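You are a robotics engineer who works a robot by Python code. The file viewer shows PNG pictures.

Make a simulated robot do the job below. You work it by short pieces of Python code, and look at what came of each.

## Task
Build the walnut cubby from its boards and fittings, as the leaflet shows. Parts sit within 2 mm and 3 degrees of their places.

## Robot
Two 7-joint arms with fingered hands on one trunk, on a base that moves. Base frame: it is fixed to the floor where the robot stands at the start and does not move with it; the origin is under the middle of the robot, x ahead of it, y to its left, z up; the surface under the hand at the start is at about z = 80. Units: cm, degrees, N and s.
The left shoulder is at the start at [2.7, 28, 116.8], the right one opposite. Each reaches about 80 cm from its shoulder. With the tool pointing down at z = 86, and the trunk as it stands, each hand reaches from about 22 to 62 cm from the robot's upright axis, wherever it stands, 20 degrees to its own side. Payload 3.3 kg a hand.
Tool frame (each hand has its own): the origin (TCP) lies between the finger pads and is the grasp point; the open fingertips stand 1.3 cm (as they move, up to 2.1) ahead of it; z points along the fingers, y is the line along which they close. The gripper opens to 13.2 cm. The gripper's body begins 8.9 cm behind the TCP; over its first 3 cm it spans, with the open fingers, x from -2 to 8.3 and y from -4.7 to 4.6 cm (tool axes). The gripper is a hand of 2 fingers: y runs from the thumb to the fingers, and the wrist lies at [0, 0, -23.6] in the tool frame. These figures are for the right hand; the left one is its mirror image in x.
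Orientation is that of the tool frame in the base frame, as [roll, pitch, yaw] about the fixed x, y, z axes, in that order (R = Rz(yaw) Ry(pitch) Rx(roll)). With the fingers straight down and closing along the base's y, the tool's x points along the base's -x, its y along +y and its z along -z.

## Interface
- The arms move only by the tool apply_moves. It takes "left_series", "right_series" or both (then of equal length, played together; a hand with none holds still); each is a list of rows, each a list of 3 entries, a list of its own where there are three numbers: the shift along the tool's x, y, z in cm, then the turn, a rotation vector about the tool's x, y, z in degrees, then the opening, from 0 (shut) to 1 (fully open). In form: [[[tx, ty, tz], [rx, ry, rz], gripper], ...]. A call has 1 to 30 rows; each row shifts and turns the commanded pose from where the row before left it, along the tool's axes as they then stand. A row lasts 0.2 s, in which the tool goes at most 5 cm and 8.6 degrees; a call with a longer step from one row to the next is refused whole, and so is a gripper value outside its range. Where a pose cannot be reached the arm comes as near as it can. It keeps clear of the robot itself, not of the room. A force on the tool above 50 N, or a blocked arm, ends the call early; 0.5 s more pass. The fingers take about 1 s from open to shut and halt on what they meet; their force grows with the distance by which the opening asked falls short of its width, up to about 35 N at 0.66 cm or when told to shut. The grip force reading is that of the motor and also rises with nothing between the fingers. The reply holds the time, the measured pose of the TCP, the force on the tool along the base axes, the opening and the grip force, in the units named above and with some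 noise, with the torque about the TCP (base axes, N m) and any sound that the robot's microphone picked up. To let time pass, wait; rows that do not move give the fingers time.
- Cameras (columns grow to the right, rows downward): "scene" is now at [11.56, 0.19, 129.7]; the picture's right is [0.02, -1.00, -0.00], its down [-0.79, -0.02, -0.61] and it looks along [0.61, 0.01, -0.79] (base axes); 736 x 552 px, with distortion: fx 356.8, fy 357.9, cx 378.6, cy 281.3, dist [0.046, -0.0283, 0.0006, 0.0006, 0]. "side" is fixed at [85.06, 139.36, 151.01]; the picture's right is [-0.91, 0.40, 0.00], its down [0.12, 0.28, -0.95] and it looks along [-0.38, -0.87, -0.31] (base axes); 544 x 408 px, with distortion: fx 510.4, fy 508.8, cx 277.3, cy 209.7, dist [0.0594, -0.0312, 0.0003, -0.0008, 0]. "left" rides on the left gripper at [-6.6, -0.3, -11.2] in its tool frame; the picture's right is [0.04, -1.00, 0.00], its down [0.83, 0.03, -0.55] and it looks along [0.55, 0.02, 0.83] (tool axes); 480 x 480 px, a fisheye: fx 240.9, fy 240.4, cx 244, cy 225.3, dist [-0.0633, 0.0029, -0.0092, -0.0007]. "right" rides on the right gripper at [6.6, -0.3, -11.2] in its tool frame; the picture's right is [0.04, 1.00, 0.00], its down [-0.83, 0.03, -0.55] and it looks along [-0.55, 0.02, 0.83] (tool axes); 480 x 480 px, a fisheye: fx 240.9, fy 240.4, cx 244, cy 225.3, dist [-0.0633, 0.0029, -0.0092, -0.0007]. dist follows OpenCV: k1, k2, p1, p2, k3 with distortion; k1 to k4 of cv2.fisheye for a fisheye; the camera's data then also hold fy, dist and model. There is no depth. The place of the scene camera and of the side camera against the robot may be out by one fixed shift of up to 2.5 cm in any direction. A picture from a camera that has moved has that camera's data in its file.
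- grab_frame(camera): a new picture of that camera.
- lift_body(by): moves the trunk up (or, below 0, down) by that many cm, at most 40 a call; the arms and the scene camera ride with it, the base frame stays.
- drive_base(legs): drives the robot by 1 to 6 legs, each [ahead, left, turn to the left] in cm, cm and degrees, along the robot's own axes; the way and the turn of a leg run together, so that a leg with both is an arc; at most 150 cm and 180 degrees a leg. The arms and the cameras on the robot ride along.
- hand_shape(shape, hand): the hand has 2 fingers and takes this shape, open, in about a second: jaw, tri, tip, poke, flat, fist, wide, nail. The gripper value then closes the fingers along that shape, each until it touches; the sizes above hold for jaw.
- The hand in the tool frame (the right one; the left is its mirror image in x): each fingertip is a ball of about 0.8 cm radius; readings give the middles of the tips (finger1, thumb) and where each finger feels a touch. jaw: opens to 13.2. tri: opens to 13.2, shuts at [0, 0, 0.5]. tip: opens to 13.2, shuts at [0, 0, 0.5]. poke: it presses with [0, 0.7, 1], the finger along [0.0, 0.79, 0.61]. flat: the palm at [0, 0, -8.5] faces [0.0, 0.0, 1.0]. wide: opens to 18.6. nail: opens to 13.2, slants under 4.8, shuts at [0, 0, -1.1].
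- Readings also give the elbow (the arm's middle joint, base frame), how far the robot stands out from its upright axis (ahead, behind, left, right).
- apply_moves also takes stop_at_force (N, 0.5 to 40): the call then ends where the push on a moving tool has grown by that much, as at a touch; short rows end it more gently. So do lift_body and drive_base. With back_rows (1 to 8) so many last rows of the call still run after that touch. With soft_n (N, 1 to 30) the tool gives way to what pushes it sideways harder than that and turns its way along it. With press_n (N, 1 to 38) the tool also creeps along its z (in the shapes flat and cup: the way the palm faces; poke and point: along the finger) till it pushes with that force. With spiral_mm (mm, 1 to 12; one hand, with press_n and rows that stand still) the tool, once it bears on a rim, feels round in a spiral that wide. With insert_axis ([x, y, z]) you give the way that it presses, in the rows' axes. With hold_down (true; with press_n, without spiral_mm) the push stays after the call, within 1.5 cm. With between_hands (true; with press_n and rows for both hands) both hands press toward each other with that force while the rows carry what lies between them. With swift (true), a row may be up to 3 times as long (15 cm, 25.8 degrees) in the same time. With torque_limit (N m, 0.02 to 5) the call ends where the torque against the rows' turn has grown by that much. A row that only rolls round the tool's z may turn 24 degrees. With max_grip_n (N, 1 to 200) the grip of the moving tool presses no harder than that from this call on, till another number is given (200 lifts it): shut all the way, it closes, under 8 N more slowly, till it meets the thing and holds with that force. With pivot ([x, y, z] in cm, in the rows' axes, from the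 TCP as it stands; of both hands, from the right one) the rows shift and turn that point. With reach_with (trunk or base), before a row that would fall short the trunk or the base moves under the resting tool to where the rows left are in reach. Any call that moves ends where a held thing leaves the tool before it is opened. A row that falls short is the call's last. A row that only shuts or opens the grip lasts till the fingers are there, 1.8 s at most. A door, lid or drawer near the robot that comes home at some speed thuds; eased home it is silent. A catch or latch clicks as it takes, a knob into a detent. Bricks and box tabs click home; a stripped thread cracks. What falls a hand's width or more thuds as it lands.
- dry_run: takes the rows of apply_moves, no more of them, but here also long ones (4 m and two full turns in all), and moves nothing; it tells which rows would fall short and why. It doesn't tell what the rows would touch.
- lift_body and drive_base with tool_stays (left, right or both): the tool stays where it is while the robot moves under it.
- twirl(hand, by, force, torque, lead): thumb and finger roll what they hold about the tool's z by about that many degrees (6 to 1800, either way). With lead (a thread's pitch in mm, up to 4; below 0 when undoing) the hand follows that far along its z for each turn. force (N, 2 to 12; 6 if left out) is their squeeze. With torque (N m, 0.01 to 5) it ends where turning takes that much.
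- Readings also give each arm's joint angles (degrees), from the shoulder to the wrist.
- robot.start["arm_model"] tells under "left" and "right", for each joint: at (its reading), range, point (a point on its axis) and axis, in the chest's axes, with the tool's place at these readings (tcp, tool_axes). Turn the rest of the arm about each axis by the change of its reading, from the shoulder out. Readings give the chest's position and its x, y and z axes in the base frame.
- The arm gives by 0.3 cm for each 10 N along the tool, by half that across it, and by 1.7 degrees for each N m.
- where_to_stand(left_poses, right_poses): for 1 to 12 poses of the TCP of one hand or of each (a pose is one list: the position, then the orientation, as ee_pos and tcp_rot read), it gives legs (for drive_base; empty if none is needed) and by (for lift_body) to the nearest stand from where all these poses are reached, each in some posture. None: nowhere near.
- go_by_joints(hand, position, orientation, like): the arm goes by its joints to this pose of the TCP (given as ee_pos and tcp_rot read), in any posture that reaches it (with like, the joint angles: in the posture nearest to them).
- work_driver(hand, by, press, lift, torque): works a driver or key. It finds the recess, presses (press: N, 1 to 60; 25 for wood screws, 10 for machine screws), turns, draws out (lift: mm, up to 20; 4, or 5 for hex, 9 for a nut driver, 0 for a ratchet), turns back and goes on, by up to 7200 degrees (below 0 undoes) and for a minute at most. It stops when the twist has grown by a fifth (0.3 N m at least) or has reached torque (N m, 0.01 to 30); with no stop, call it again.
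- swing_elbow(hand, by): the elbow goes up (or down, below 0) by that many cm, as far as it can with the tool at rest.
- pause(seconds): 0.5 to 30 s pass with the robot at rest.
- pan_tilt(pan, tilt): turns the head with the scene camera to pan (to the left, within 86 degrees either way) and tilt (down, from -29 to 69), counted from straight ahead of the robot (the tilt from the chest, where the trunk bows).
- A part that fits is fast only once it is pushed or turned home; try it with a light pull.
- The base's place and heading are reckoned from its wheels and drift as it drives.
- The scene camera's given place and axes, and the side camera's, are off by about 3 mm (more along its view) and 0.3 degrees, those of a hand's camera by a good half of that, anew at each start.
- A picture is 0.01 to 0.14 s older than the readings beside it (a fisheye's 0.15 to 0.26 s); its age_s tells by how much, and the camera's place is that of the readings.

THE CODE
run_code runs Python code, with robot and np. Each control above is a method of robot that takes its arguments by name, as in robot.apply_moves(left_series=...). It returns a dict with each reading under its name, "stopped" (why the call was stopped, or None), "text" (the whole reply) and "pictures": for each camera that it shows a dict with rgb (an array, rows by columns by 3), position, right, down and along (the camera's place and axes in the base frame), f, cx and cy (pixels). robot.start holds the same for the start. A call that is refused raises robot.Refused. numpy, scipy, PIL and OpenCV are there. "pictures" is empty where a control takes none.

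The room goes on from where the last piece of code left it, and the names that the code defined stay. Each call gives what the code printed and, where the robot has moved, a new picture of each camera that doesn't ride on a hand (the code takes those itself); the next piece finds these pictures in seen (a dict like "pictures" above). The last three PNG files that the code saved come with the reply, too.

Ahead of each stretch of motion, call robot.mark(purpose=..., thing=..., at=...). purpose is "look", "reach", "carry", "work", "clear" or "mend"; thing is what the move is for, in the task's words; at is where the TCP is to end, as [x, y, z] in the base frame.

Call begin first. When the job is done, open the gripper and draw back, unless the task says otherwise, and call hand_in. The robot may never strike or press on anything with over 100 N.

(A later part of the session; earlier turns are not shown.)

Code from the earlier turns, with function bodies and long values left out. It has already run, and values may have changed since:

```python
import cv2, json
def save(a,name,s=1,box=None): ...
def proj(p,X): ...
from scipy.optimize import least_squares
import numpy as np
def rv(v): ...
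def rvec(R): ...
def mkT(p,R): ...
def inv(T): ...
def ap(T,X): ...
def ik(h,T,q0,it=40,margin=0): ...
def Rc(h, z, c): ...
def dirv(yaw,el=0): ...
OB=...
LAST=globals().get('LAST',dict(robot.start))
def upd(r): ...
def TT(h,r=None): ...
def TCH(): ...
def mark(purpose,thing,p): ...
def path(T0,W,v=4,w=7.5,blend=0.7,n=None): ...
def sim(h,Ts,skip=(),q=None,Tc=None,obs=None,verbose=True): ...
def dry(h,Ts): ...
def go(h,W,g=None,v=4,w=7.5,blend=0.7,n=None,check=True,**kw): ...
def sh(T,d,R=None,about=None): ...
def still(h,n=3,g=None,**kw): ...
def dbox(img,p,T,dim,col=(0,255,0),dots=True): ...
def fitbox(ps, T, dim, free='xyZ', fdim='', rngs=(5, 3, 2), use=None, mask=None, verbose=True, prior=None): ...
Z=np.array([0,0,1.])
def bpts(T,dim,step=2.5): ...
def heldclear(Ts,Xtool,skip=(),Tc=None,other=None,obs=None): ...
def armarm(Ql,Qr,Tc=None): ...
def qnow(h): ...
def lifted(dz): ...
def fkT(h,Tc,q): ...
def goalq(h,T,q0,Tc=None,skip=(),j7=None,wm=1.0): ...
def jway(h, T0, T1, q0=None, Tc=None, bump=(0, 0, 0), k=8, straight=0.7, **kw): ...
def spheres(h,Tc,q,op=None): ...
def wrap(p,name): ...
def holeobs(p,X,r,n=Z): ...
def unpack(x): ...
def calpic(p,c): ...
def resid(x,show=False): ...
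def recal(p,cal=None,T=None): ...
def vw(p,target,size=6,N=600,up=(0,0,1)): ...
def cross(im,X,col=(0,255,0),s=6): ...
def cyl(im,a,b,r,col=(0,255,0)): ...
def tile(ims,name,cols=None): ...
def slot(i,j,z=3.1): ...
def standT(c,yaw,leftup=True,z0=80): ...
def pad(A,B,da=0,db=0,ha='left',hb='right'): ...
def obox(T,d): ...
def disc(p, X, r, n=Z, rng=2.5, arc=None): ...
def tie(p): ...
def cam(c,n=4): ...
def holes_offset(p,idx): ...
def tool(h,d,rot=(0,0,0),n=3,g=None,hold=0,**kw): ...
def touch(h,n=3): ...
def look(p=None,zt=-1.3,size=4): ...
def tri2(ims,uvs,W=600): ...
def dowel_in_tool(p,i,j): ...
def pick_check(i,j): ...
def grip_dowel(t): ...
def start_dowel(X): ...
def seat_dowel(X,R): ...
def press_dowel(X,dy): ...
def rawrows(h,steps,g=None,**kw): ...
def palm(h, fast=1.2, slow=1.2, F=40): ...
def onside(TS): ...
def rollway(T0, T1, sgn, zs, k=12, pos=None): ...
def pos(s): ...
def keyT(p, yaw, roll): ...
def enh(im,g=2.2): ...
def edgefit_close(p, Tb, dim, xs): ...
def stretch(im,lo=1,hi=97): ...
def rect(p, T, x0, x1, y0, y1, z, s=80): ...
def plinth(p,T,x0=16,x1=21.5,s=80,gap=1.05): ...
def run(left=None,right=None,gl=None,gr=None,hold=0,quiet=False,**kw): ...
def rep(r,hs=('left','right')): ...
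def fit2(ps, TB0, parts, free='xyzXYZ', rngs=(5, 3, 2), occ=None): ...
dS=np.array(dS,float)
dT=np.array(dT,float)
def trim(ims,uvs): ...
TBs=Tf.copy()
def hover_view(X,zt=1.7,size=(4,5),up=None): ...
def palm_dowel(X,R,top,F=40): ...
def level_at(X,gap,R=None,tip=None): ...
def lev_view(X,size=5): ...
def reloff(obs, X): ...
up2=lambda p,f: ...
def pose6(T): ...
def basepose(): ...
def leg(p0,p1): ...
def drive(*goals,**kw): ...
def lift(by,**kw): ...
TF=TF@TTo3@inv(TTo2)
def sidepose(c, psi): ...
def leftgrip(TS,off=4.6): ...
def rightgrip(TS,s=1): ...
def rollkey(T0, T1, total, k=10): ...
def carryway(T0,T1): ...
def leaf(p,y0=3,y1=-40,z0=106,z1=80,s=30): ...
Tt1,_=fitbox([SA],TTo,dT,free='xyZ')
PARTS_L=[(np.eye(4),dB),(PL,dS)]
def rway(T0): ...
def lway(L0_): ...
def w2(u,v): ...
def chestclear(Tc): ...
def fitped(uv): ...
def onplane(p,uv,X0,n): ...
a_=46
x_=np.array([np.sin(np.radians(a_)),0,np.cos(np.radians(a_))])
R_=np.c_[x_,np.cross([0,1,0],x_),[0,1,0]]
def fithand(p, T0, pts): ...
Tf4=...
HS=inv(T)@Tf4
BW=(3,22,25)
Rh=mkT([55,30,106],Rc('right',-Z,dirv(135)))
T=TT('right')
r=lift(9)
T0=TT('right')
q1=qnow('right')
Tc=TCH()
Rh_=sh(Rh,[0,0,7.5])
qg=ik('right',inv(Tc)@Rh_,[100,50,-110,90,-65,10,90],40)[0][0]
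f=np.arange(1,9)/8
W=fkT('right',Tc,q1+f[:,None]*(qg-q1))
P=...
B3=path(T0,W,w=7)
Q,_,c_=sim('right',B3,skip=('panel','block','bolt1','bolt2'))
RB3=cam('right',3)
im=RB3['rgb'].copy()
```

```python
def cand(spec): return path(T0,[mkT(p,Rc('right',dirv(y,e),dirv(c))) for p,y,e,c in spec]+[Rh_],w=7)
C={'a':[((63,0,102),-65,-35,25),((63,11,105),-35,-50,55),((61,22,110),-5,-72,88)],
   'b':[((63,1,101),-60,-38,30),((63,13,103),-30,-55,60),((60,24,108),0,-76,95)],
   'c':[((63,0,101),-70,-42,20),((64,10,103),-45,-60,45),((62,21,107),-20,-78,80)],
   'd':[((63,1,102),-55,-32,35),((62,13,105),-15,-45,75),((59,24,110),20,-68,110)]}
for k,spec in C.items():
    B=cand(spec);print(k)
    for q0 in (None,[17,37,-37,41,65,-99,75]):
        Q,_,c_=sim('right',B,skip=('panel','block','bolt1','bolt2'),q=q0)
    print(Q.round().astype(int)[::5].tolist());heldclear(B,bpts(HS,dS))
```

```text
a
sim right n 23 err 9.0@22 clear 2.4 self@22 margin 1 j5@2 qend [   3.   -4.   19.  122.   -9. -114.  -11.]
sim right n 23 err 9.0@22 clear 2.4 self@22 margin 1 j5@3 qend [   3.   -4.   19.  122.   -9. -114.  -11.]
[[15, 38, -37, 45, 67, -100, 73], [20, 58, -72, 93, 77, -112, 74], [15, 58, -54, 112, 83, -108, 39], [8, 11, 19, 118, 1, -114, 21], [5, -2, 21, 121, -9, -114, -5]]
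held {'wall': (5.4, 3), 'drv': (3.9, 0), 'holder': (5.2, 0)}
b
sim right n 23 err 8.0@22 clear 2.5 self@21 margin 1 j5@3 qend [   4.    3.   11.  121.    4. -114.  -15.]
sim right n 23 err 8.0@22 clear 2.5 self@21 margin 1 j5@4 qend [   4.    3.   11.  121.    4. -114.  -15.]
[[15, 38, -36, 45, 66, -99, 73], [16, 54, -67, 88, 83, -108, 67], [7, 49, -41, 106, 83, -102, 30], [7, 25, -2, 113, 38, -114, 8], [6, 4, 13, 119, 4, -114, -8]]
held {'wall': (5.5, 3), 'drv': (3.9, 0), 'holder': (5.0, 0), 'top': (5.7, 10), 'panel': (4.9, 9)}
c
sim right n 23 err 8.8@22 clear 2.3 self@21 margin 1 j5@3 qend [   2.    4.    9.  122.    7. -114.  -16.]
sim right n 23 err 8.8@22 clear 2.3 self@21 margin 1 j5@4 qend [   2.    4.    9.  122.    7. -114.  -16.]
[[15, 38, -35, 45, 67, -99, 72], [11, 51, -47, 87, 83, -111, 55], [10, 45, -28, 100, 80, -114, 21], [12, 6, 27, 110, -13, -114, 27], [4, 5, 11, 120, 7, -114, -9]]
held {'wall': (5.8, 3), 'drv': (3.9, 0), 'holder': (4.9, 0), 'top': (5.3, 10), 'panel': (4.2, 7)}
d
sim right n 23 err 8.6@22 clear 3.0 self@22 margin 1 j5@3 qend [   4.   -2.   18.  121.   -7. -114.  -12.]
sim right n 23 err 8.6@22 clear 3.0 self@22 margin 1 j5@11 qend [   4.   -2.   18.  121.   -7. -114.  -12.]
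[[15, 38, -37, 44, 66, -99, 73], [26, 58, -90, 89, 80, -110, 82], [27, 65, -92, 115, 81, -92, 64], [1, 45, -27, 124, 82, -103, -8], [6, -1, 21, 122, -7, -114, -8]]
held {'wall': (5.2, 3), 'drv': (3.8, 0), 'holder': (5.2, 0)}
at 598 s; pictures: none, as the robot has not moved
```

```python
res=[]
for qi,qa in enumerate(([17,37,-37,41,65,-99,75],[22,36,-55,50,70,-105,75],[23,33,-45,44,46,-108,99])):
  for bul in (0.15,0.25):
    for zend in (110.5,113.5):
      Rh2=Rh_.copy();Rh2[2,3]=zend;T1=sh(T0,[-0.5,3,0]);q1=ik('right',inv(Tc)@T1,qa,30)[0][0];qg=ik('right',inv(Tc)@Rh2,[100,50,-110,90,-65,10,120],40)[0][0]
      W=fkT('right',Tc,q1+f[:,None]*(qg-q1))
      for w,s_ in zip(W,f): w[:3,3]=bul*w[:3,3]+(1-bul)*(T1[:3,3]*(1-s_)+Rh2[:3,3]*s_)+np.sin(np.pi*s_)*np.array([-1,2,1])
      W[-1]=Rh2;B=path(T0,[T1]+W,w=7);Q,E,c_=sim('right',B,skip=('panel','block','bolt1','bolt2'),verbose=False)
      X=np.stack([ap(t,bpts(HS,dS)) for t in B])
      print(qi,bul,zend,len(B),'err',E.max().round(1),'clear',c_.min().round(1),'maxx',X[...,0].max().round(1),'minz',X[...,2].min().round(1),'step',np.abs(np.diff(Q,axis=0)).max().round(),Q.min(0).round(),Q.max(0).round());res.append(B)
```

```text
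0 0.15 110.5 29 err 6.1 clear 4.8 maxx 80.7 minz 89.7 step 76.0 [  21.   25. -146.   21.  -61. -114.   54.] [108.  89. -14. 134.  83.   5. 171.]
0 0.15 113.5 30 err 6.4 clear 5.4 maxx 80.8 minz 89.7 step 82.0 [  20.   25. -146.   21.  -71. -114.   54.] [107.  94. -14. 137.  83.   6. 171.]
0 0.25 110.5 29 err 5.1 clear 5.1 maxx 82.6 minz 89.7 step 76.0 [  21.   25. -146.   20.  -58. -114.   55.] [111.  82. -14. 128.  83.   6. 171.]
0 0.25 113.5 30 err 5.2 clear 5.8 maxx 82.8 minz 89.7 step 81.0 [  21.   25. -146.   20.  -65. -114.   55.] [113.  87. -14. 131.  83.   8. 171.]
1 0.15 110.5 29 err 5.9 clear 4.9 maxx 80.7 minz 89.7 step 84.0 [  21.   25. -146.   21.  -64. -114.   54.] [106.  89. -14. 132.  83.   4. 171.]
1 0.15 113.5 30 err 6.3 clear 5.5 maxx 80.8 minz 89.7 step 82.0 [  20.   25. -146.   21.  -71. -114.   54.] [107.  94. -14. 136.  83.   6. 171.]
1 0.25 110.5 29 err 5.1 clear 5.2 maxx 82.5 minz 89.7 step 76.0 [  21.   25. -146.   20.  -58. -114.   55.] [111.  82. -14. 128.  83.   6. 171.]
1 0.25 113.5 30 err 5.2 clear 5.8 maxx 82.8 minz 89.7 step 81.0 [  21.   25. -146.   20.  -65. -114.   55.] [113.  87. -14. 131.  83.   8. 171.]
2 0.15 110.5 28 err 5.0 clear 6.1 maxx 80.4 minz 89.7 step 79.0 [  20.   25. -146.   21.  -64. -114.   54.] [106.  89. -14. 131.  83.   4. 171.]
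2 0.15 113.5 29 err 5.5 clear 6.7 maxx 80.5 minz 89.7 step 77.0 [  20.   25. -146.   21.  -71. -114.   54.] [108.  94. -14. 135.  83.   6. 171.]
2 0.25 110.5 28 err 3.7 clear 6.2 maxx 81.8 minz 89.7 step 77.0 [  21.   25. -146.   21.  -59. -114.   54.] [110.  82. -14. 126.  83.   6. 171.]
2 0.25 113.5 29 err 4.3 clear 6.8 maxx 81.9 minz 89.7 step 75.0 [  21.   25. -146.   21.  -65. -114.   54.] [113.  87. -14. 130.  83.   8. 171.]
at 598 s; pictures: none, as the robot has not moved
```

```python
B3=res[8];t=dry('right',B3);print(t)
heldclear(B3,bpts(HS,dS))
if 'every row is in reach' in t:
    mark("mend","right side board",B3[-1][:3,3])
    r=run(right=B3);print(ap(inv(TF),LAST['right_elbow']))
    RB3=cam('right',3);im=RB3['rgb'].copy();dbox(im,RB3,TT('right')@HS,dS);save(cv2.resize(im,None,fx=2,fy=2),'b.png')
```

```text
every row is in reach
right fingertips at the last pose, as now bent (base frame): [[61.5, 18.6, 110.1], [59.4, 17.2, 110.4]]
held {'wall': (4.6, 5), 'drv': (3.7, 0), 'holder': (4.8, 0)}
t 605.0 stopped: None chest z 145.64 {'right_touch': [[0.02, 0.68, 0.27], [0.05, -0.97, 0.39]]}
  right p [ 54.78  30.05 110.67] z [0.004, -0.001, -1.0] y [0.708, 0.706, 0.002] F [-0.3 -0.1 -3. ] M [-0.07 -0.02 -0.04] open 1.35 gf 34.5 tips [[0.0, 1.01, 0.24], [0.0, -1.55, 0.44]] q [85, 54, -93, 103, -84, -5, 139]
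[ 53.84   9.76 143.91]
at 605 s; pictures: scene, side, b.png
```

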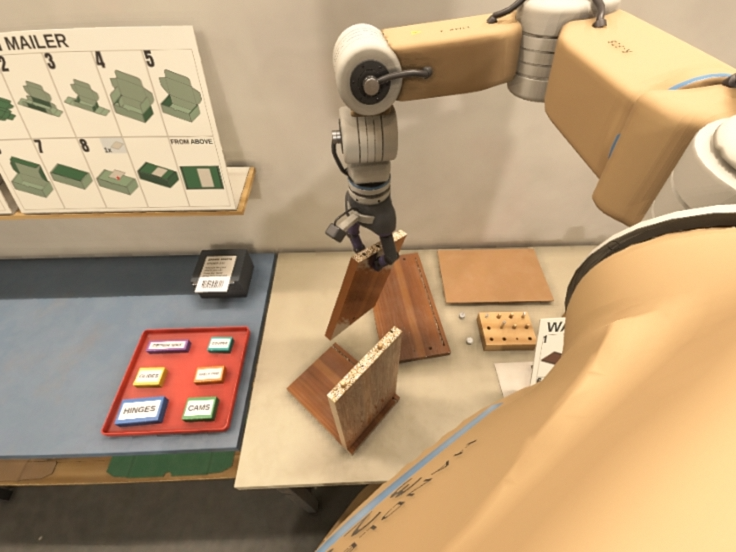

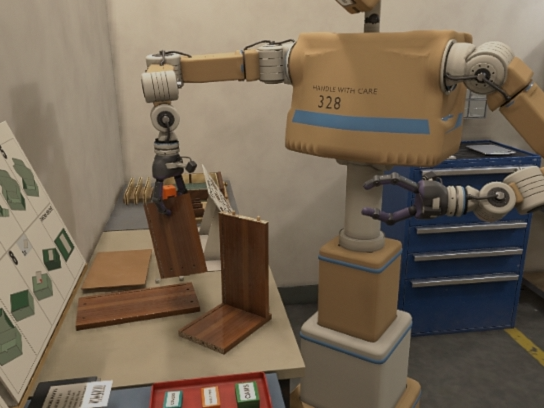

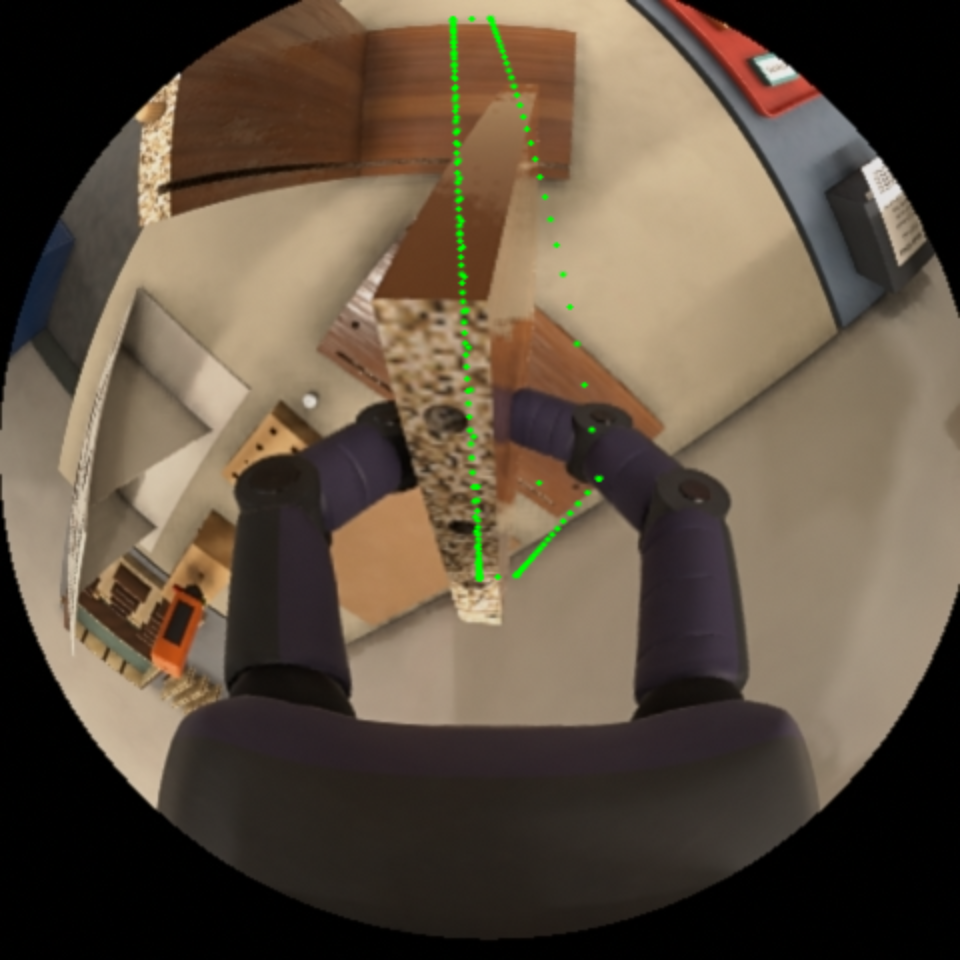

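```python
RB3=cam('right',5);SB2=cam('scene',5);DB=cam('side',5);T=TT('right')
a_=15;x_=np.array([np.sin(np.radians(a_)),0,np.cos(np.radians(a_))]);R_=np.c_[x_,np.cross([0,1,0],x_),[0,1,0]]
H0=mkT(-R_@[3.3,8.6,0.8],R_)
Tf4=fithand(RB3,T@H0,[([0,15,0],(374,298)),([0,15,1.6],(488,301)),([20,15,0],(497,92)),([0,0,0],(460,622)),([0,0,1.6],(501,625))])
Tf4=fit2([RB3,SB2],Tf4,[(np.eye(4),dS)],rngs=(5,3,2))
HS=inv(T)@Tf4;print(HS,'TCP',ap(inv(HS),[0,0,0.4]),'tips',ap(inv(HS),LAST['right_fingertips']));print(Tf4)
ims=[vw(SB2,ap(Tf4,[10,7.5,0.8]),30,700),vw(DB,ap(Tf4,[10,7.5,0.8]),30,700)]
for im in ims: dbox(im['rgb'],im,Tf4,dS)
tile(ims,'a.png')
im=RB3['rgb'].copy();dbox(im,RB3,Tf4,dS);save(cv2.resize(im,None,fx=2,fy=2),'b.png')
```

```text
[ 0.5  0.7 -0.2 -0.7 -0.1 -0.3  0.2  0.  -0.5  0.3 -0.  -0.1 -0.1  2.2 -0.5  0.7]
fit2 n 297 mad 0.25 shift [-0.05  0.28  0.2 ] turn [ 1.26 -0.13 -0.25]
[[ 0.34  0.94  0.03 -9.21]
 [ 0.11 -0.07  0.99 -0.75]
 [ 0.93 -0.33 -0.13 -0.08]
 [ 0.    0.    0.    1.  ]] TCP [3.65 8.45 0.98] tips [[ 3.61  8.43  2.  ]
 [ 3.51  8.55 -0.56]]
[[ -0.16  -0.72   0.68  60.76]
 [  0.32   0.61   0.72  23.  ]
 [ -0.94   0.33   0.13 110.78]
 [  0.     0.     0.     1.  ]]
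at 605 s; pictures: a.png, b.png
```

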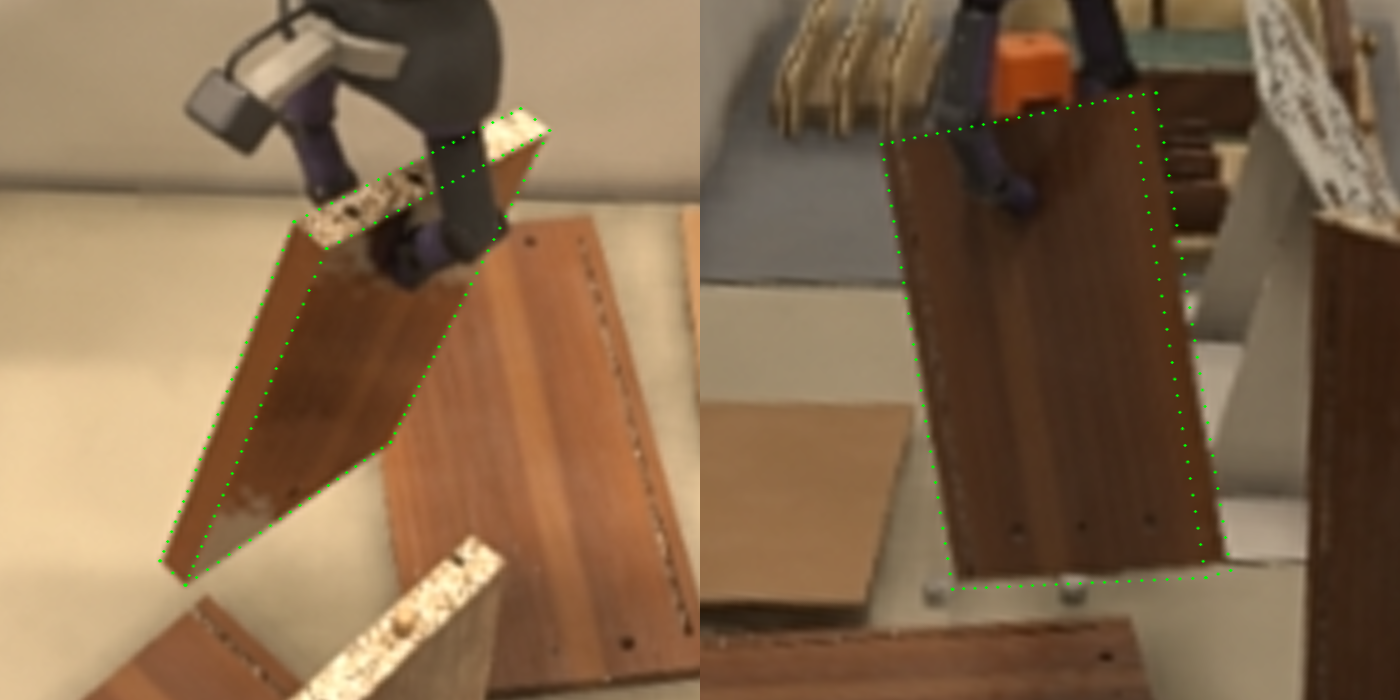

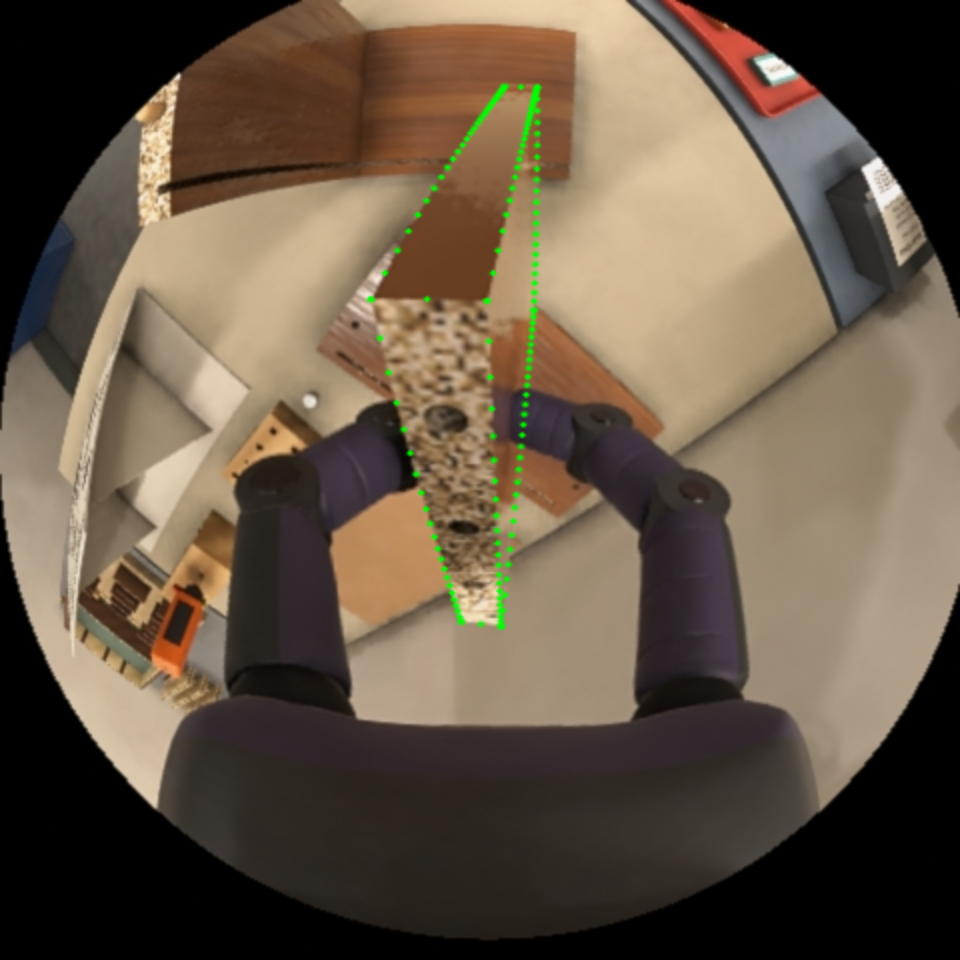

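```python
mark("mend","right side board",TT('right')[:3,3])
r=drive(BW,tool_stays='right')
r=lift(137.3-LAST['chest position'][2],tool_stays='right');r=upd(robot.pan_tilt(pan=-15,tilt=55));rep(r)
RB3=cam('right',5);SB2=cam('scene',5);LB=cam('left',5);T=TT('right')
Tt7,_=fitbox([SB2],Tt1,dT,free='xyZ')
Tb3=fit2([SB2],TBs,PARTS_L,free='xyZ')
Tf4=fit2([RB3,SB2],T@HS,[(np.eye(4),dS)],rngs=(8,5,3,2))
HS=inv(T)@Tf4;print('TCP',ap(inv(HS),[0,0,0.4]));print(Tf4)
ims=[]
for p in (RB3,LB):
    im=p['rgb'].copy();dbox(im,p,Tf4,dS);ims.append(cv2.resize(im,None,fx=1.6,fy=1.6))
tile(ims,'b.png')
```

```text
base [ 3.56 22.05 25.6 ] None None
chest [8.76, 20.98, 137.26] None
t 612.2 stopped: None chest z 137.3 {'right_touch': [[0.03, 0.73, 0.37], [0.02, -0.79, 0.26]]}
  left p [ 26.36  49.25 112.87] z [0.77, -0.638, -0.008] y [0.28, 0.327, 0.903] F [ 0.4 -0.   0.2] M [ 0.02  0.01 -0.03] open 5.3 gf 0.0 tips [[0.04, 3.49, 0.48], [0.05, -3.5, 0.43]] q [-15, 46, -8, 121, -32, 22, 60]
  right p [ 54.95  30.45 110.67] z [0.002, 0.002, -1.0] y [0.702, 0.712, 0.003] F [ 0.3  0.7 -3.2] M [-0.01 -0.01  0.02] open 1.35 gf 34.9 tips [[-0.03, 1.16, 0.42], [-0.03, -1.23, 0.3]] q [100, -6, -113, 35, -84, 25, 110]
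fit c [65.5 21.7 80.8] o [50.49 11.97 80.  ] rpy [0.  0.  6.4] dim [32.  16.   1.6] n 113 mad 0.13
fit2 n 198 mad 0.13 shift [ 0.17 -0.    0.  ] turn [ 0.    0.   -0.15]
fit2 n 162 mad 0.72 shift [-0.03 -0.27  0.58] turn [-1.71  0.56 -1.46]
TCP [4.25 8.32 0.97]
[[ -0.16  -0.7    0.69  60.82]
 [  0.3    0.63   0.71  23.23]
 [ -0.94   0.32   0.11 111.51]
 [  0.     0.     0.     1.  ]]
at 612 s; pictures: scene, side, b.png
```

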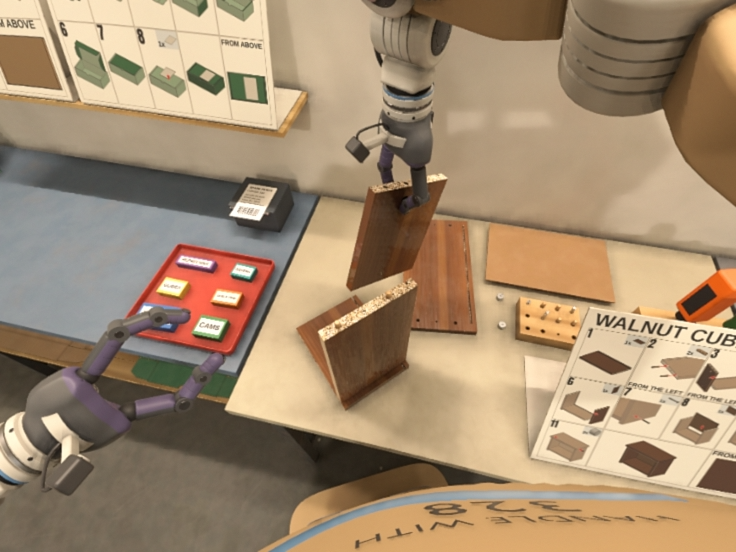

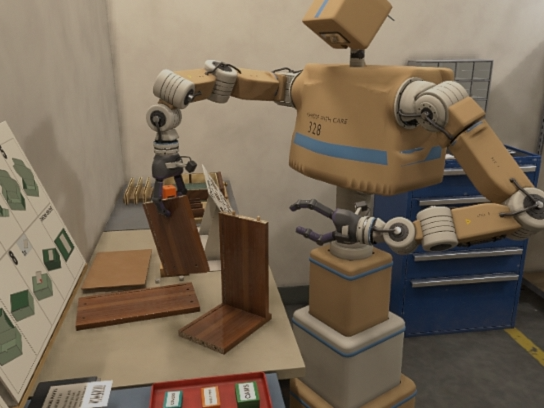

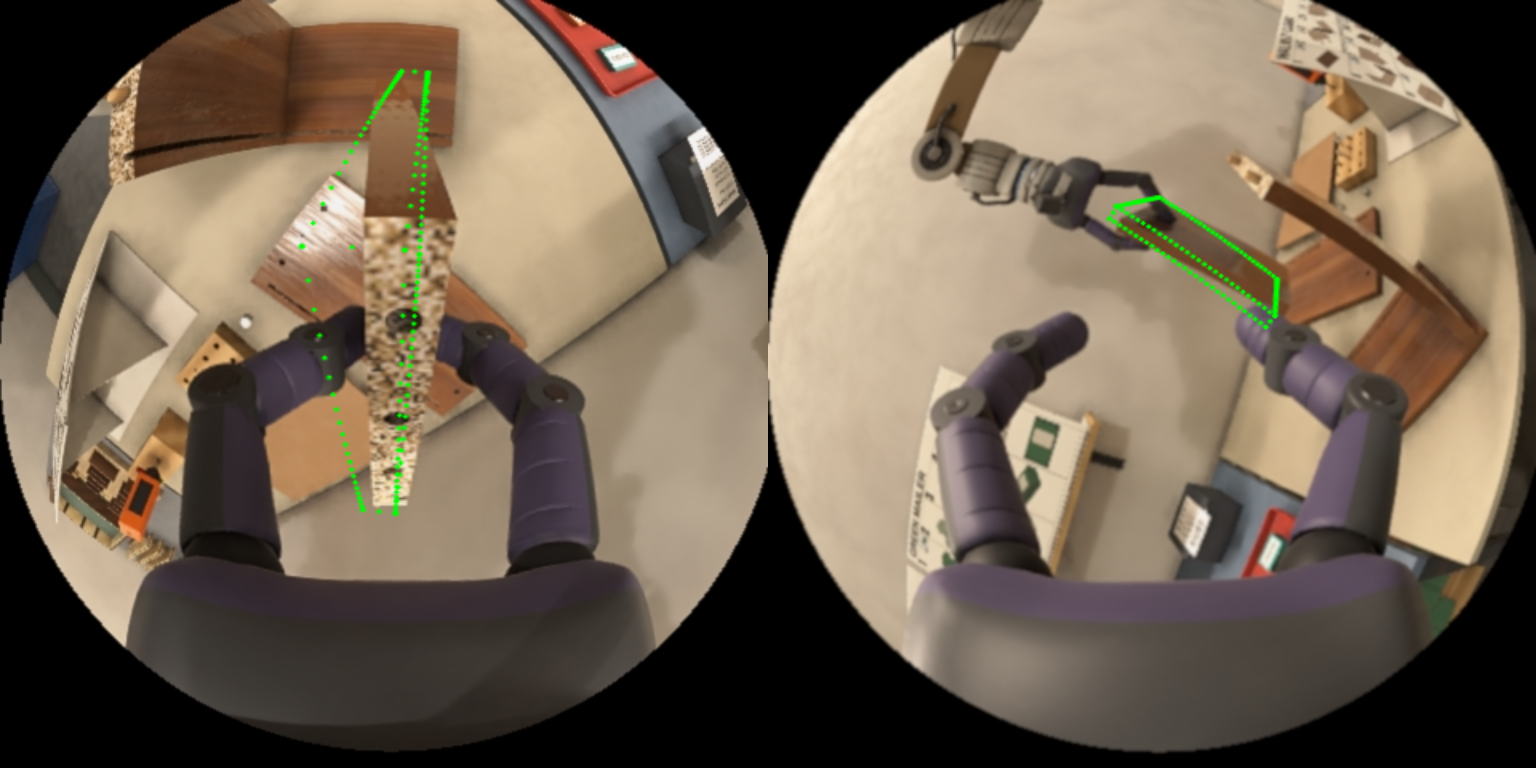

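```python
k=2/1.6
Tf4=fithand(RB3,T@H0,[([0,15,0],(364*k,217*k)),([0,15,1.6],(457*k,219*k)),([20,15,0],(376*k,97*k)),([0,0,0],(374*k,505*k)),([0,0,1.6],(407*k,506*k))])
Tf4=fit2([RB3,SB2],Tf4,[(np.eye(4),dS)],rngs=(4,3,2))
HS=inv(T)@Tf4;print('TCP',ap(inv(HS),[0,0,0.4]));print(Tf4)
Lg=leftgrip(Tf4,3.5);Lpre=Lg@mkT([0,0,-12.5],np.eye(3));print(Lg)
L0_=TT('left');print(rvec(inv(L0_)[:3,:3]@Lpre[:3,:3]))
OB['held']=obox(Tf4,dS)
A3=path(L0_,[Lpre],w=8);Ql,_,cl=sim('left',A3);print(Ql.round()[::3],cl.round(1));armarm(Ql,np.repeat(qnow('right')[None],len(Ql),0))
Q2,_,_=sim('left',path(Lpre,[Lg]),q=Ql[-1],skip=('held',));armarm(Q2,np.repeat(qnow('right')[None],len(Q2),0))
print(dry('left',A3+path(Lpre,[Lg])))
ims=[]
for p in (RB3,LB):
    im=p['rgb'].copy();dbox(im,p,Tf4,dS);ims.append(cv2.resize(im,None,fx=1.6,fy=1.6))
tile(ims,'b.png')
```

```text
[ 2.8 -0.1 -2.9 -0.   0.1 -2.   0.3  1.4 -0.2  0.5  0.1 -0.  -0.2 -0.5  0.1  0.4]
fit2 n 250 mad 0.12 shift [-0.63  0.49  0.52] turn [ 2.02  2.13 -0.14]
TCP [3.53 8.41 0.76]
[[ -0.23  -0.69   0.69  61.04]
 [  0.18   0.66   0.73  23.69]
 [ -0.96   0.29  -0.02 111.23]
 [  0.     0.     0.     1.  ]]
[[  0.23  -0.69   0.69  54.47]
 [ -0.18  -0.73  -0.66  30.65]
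 [  0.96   0.02  -0.29 100.  ]
 [  0.     0.     0.     1.  ]]
[ 14.02 -14.31 113.84]
sim left n 16 err 0.0@14 clear 3.7 Lb@11 margin 25 j4@0 qend [ 35.  22. -55.  82. -28.   3. -53.]
[[-12.  45. -10. 119. -33.  22.  57.]
 [  1.  42. -21. 112. -35.  19.  33.]
 [ 13.  38. -31. 104. -37.  15.  10.]
 [ 22.  33. -40.  96. -36.  10. -13.]
 [ 30.  27. -49.  88. -33.   6. -36.]
 [ 35.  22. -55.  82. -28.   3. -53.]] [ 7.7  7.9  8.3  8.8  9.6 10.6  9.2  7.7  6.2  5.   4.   3.7  3.7  3.9  4.2  4.3]
arm-arm 16.9@15
sim left n 5 err 0.0@4 clear 4.4 Lb@0 margin 18 j2@4 qend [ 46.  -5. -62.  38. -23.  16. -61.]
arm-arm 12.2@4
every row is in reach
left fingertips at the last pose, as now bent (base frame): [[57.5, 16.2, 100.1], [63.1, 20.3, 100.0]]
at 612 s; pictures: scene, side, b.png
```

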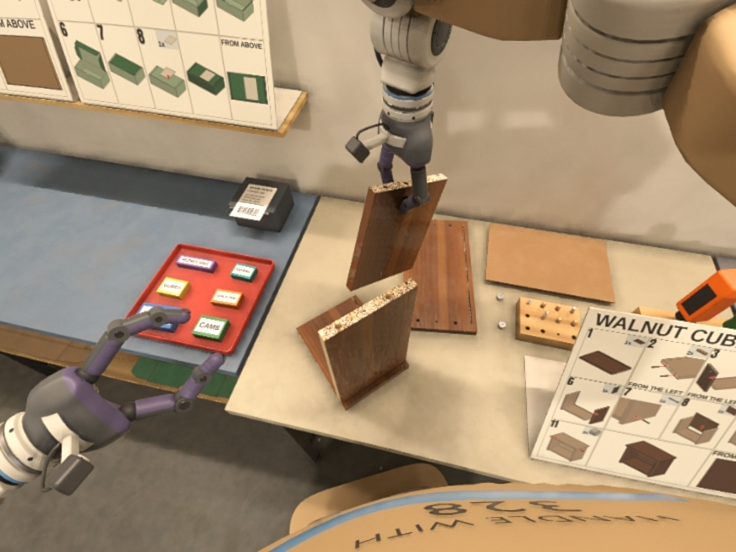

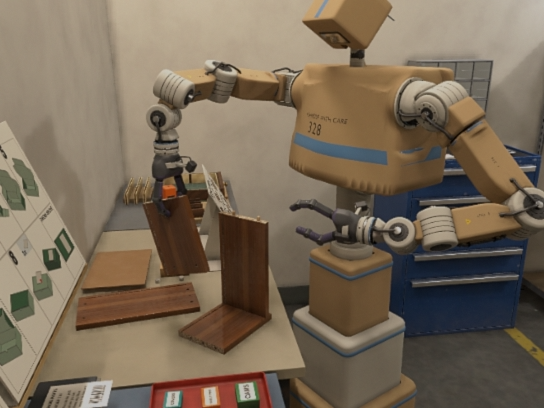

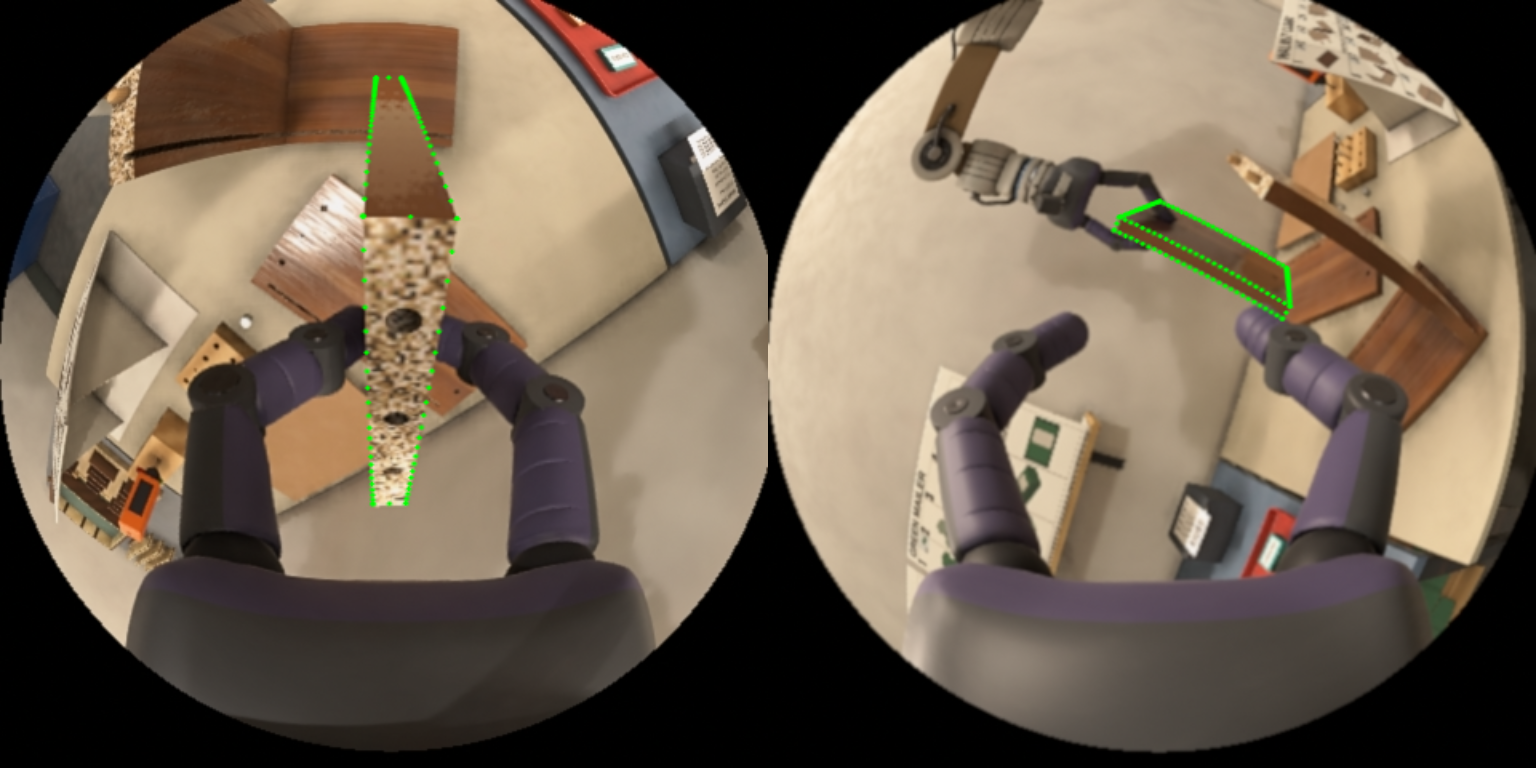

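```python
mid=path(L0_,[Lpre],n=20)[10];mid=sh(mid,[1.5,2,1.5])
A3=path(L0_,[mid,Lpre],w=8.2,blend=1.5);sim('left',A3)
mark("reach","right side board",Lg[:3,3])
r=run(left=A3,gl=0.36)
RB3=cam('right',3);SB2=cam('scene',3);LB=cam('left',5);T=TT('right')
Tf4=fit2([RB3,SB2],T@HS,[(np.eye(4),dS)],rngs=(8,4,3,2));HS=inv(T)@Tf4
Tf5=fit2([LB],Tf4,[(np.eye(4),dS)],rngs=(6,4,2),free='xyz')
print('left TCP in board',ap(inv(Tf4),TT('left')[:3,3]),ap(inv(Tf5),TT('left')[:3,3]))
ims=[]
for p,t in ((RB3,Tf4),(LB,Tf5)):
    im=p['rgb'].copy();dbox(im,p,t,dS);ims.append(cv2.resize(im,None,fx=1.6,fy=1.6))
tile(ims,'b.png')
```

```text
sim left n 16 err 0.0@14 clear 4.3 Lb@15 margin 25 j4@0 qend [ 36.  22. -56.  82. -28.   3. -52.]
t 616.6 stopped: None chest z 137.38 {'right_touch': [[0.04, 0.84, 0.39], [0.07, -0.8, 0.38]]}
  left p [ 45.66  38.88 103.71] z [0.694, -0.661, -0.284] y [-0.684, -0.729, 0.026] F [0.9 0.2 0.8] M [0.01 0.02 0.  ] open 4.67 gf 0.1 tips [[-0.04, 3.02, 0.48], [-0.05, -3.25, 0.52]] q [35, 23, -56, 84, -27, 2, -52]
fit2 n 251 mad 0.16 shift [ 0.03 -0.02  0.1 ] turn [-0.09 -0.13  0.02]
fit2 n 31 mad 0.32 shift [ 1.56 -1.18 12.01] turn [0. 0. 0.]
left TCP in board [13.47 18.56  0.63] [25.53 16.95  0.68]
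at 617 s; pictures: scene, side, b.png
```

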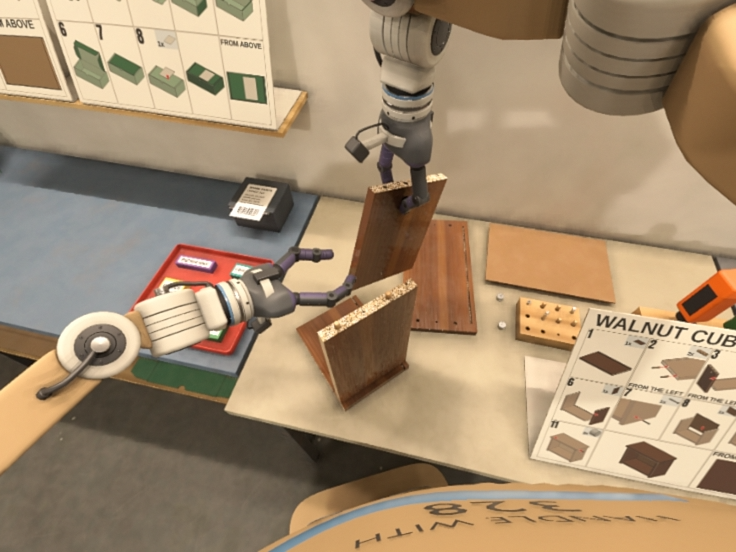

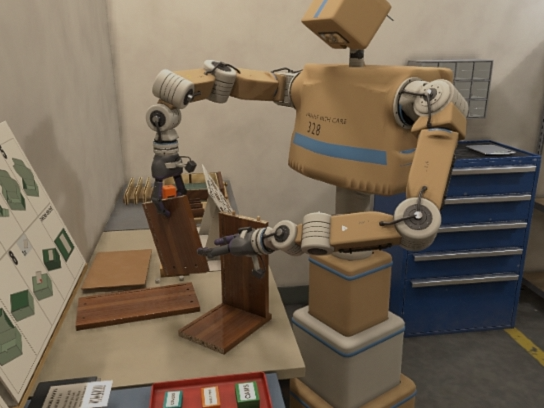

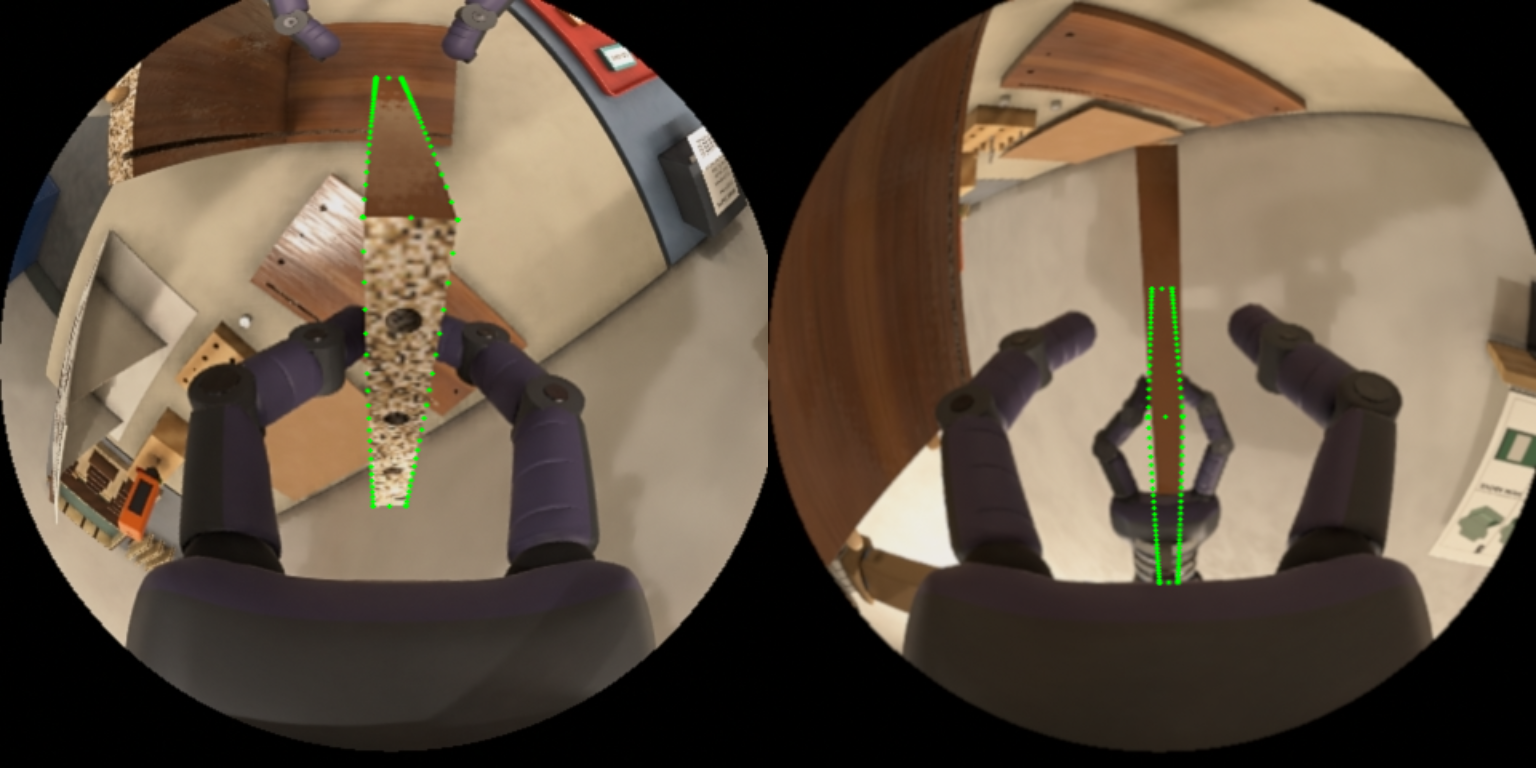

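```python
Lg=leftgrip(Tf4,3.5)
r=go('left',[Lg@mkT([0,0,-2],np.eye(3))],v=3,check=False,quiet=True)
r=go('left',[Lg@mkT([0,0,0.1],np.eye(3))],v=0.8,check=False,quiet=True,stop_at_force=3)
r=still('left',1,g=0,max_grip_n=200);rep(r,'right')
RB3=cam('right',3);SB2=cam('scene',3);LB=cam('left',5);T=TT('right')
Tf4=fit2([RB3,SB2],T@HS,[(np.eye(4),dS)],rngs=(8,4,3,2));HL=inv(TT('left'))@Tf4
print('left TCP in board',ap(inv(Tf4),TT('left')[:3,3]));print(HL)
ims=[]
for p,t in ((RB3,Tf4),(LB,Tf4)):
    im=p['rgb'].copy();dbox(im,p,t,dS);ims.append(cv2.resize(im,None,fx=1.6,fy=1.6))
tile(ims,'b.png')
```

```text
t 622.0 stopped: None chest z 137.53 {'left_mean force': [0.07, 0.06, 0.12], 'left_touch': [[-0.04, 0.88, 0.45], [0.02, -0.64, 0.43]], 'right_mean force': [0.0, -0.03, -3.16], 'right_touch': [[0.04, 0.78, 0.43], [-0.03, -0.78, 0.26]]}
  left p [54.67 30.57 99.82] z [0.689, -0.665, -0.287] y [-0.69, -0.724, 0.022] F [ 0.5 -0.1  0. ] M [0.04 0.04 0.03] open 1.28 gf 35.6 tips [[-0.02, 1.43, 0.42], [0.0, -1.23, 0.45]] q [46, -4, -63, 40, -22, 15, -60]
t 622.0 stopped: None chest z 137.53 {'left_mean force': [0.07, 0.06, 0.12], 'left_touch': [[-0.04, 0.88, 0.45], [0.02, -0.64, 0.43]], 'right_mean force': [0.0, -0.03, -3.16], 'right_touch': [[0.04, 0.78, 0.43], [-0.03, -0.78, 0.26]]}
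  right p [ 55.03  30.36 110.73] z [0.001, 0.004, -1.0] y [0.702, 0.712, 0.003] F [-1.   0.9 -2.2] M [-0.05 -0.02  0.02] open 1.35 gf 34.4 tips [[-0.03, 1.16, 0.42], [-0.03, -1.23, 0.3]] q [100, -6, -112, 35, -85, 24, 110]
fit2 n 228 mad 0.17 shift [ 0.03 -0.02 -0.1 ] turn [-0.51 -0.57 -0.07]
left TCP in board [13.74  5.86  0.88]
[[-1.   -0.01 -0.   13.81]
 [ 0.    0.   -1.    0.84]
 [ 0.01 -1.   -0.    5.7 ]
 [ 0.    0.    0.    1.  ]]
at 622 s; pictures: scene, side, b.png
```

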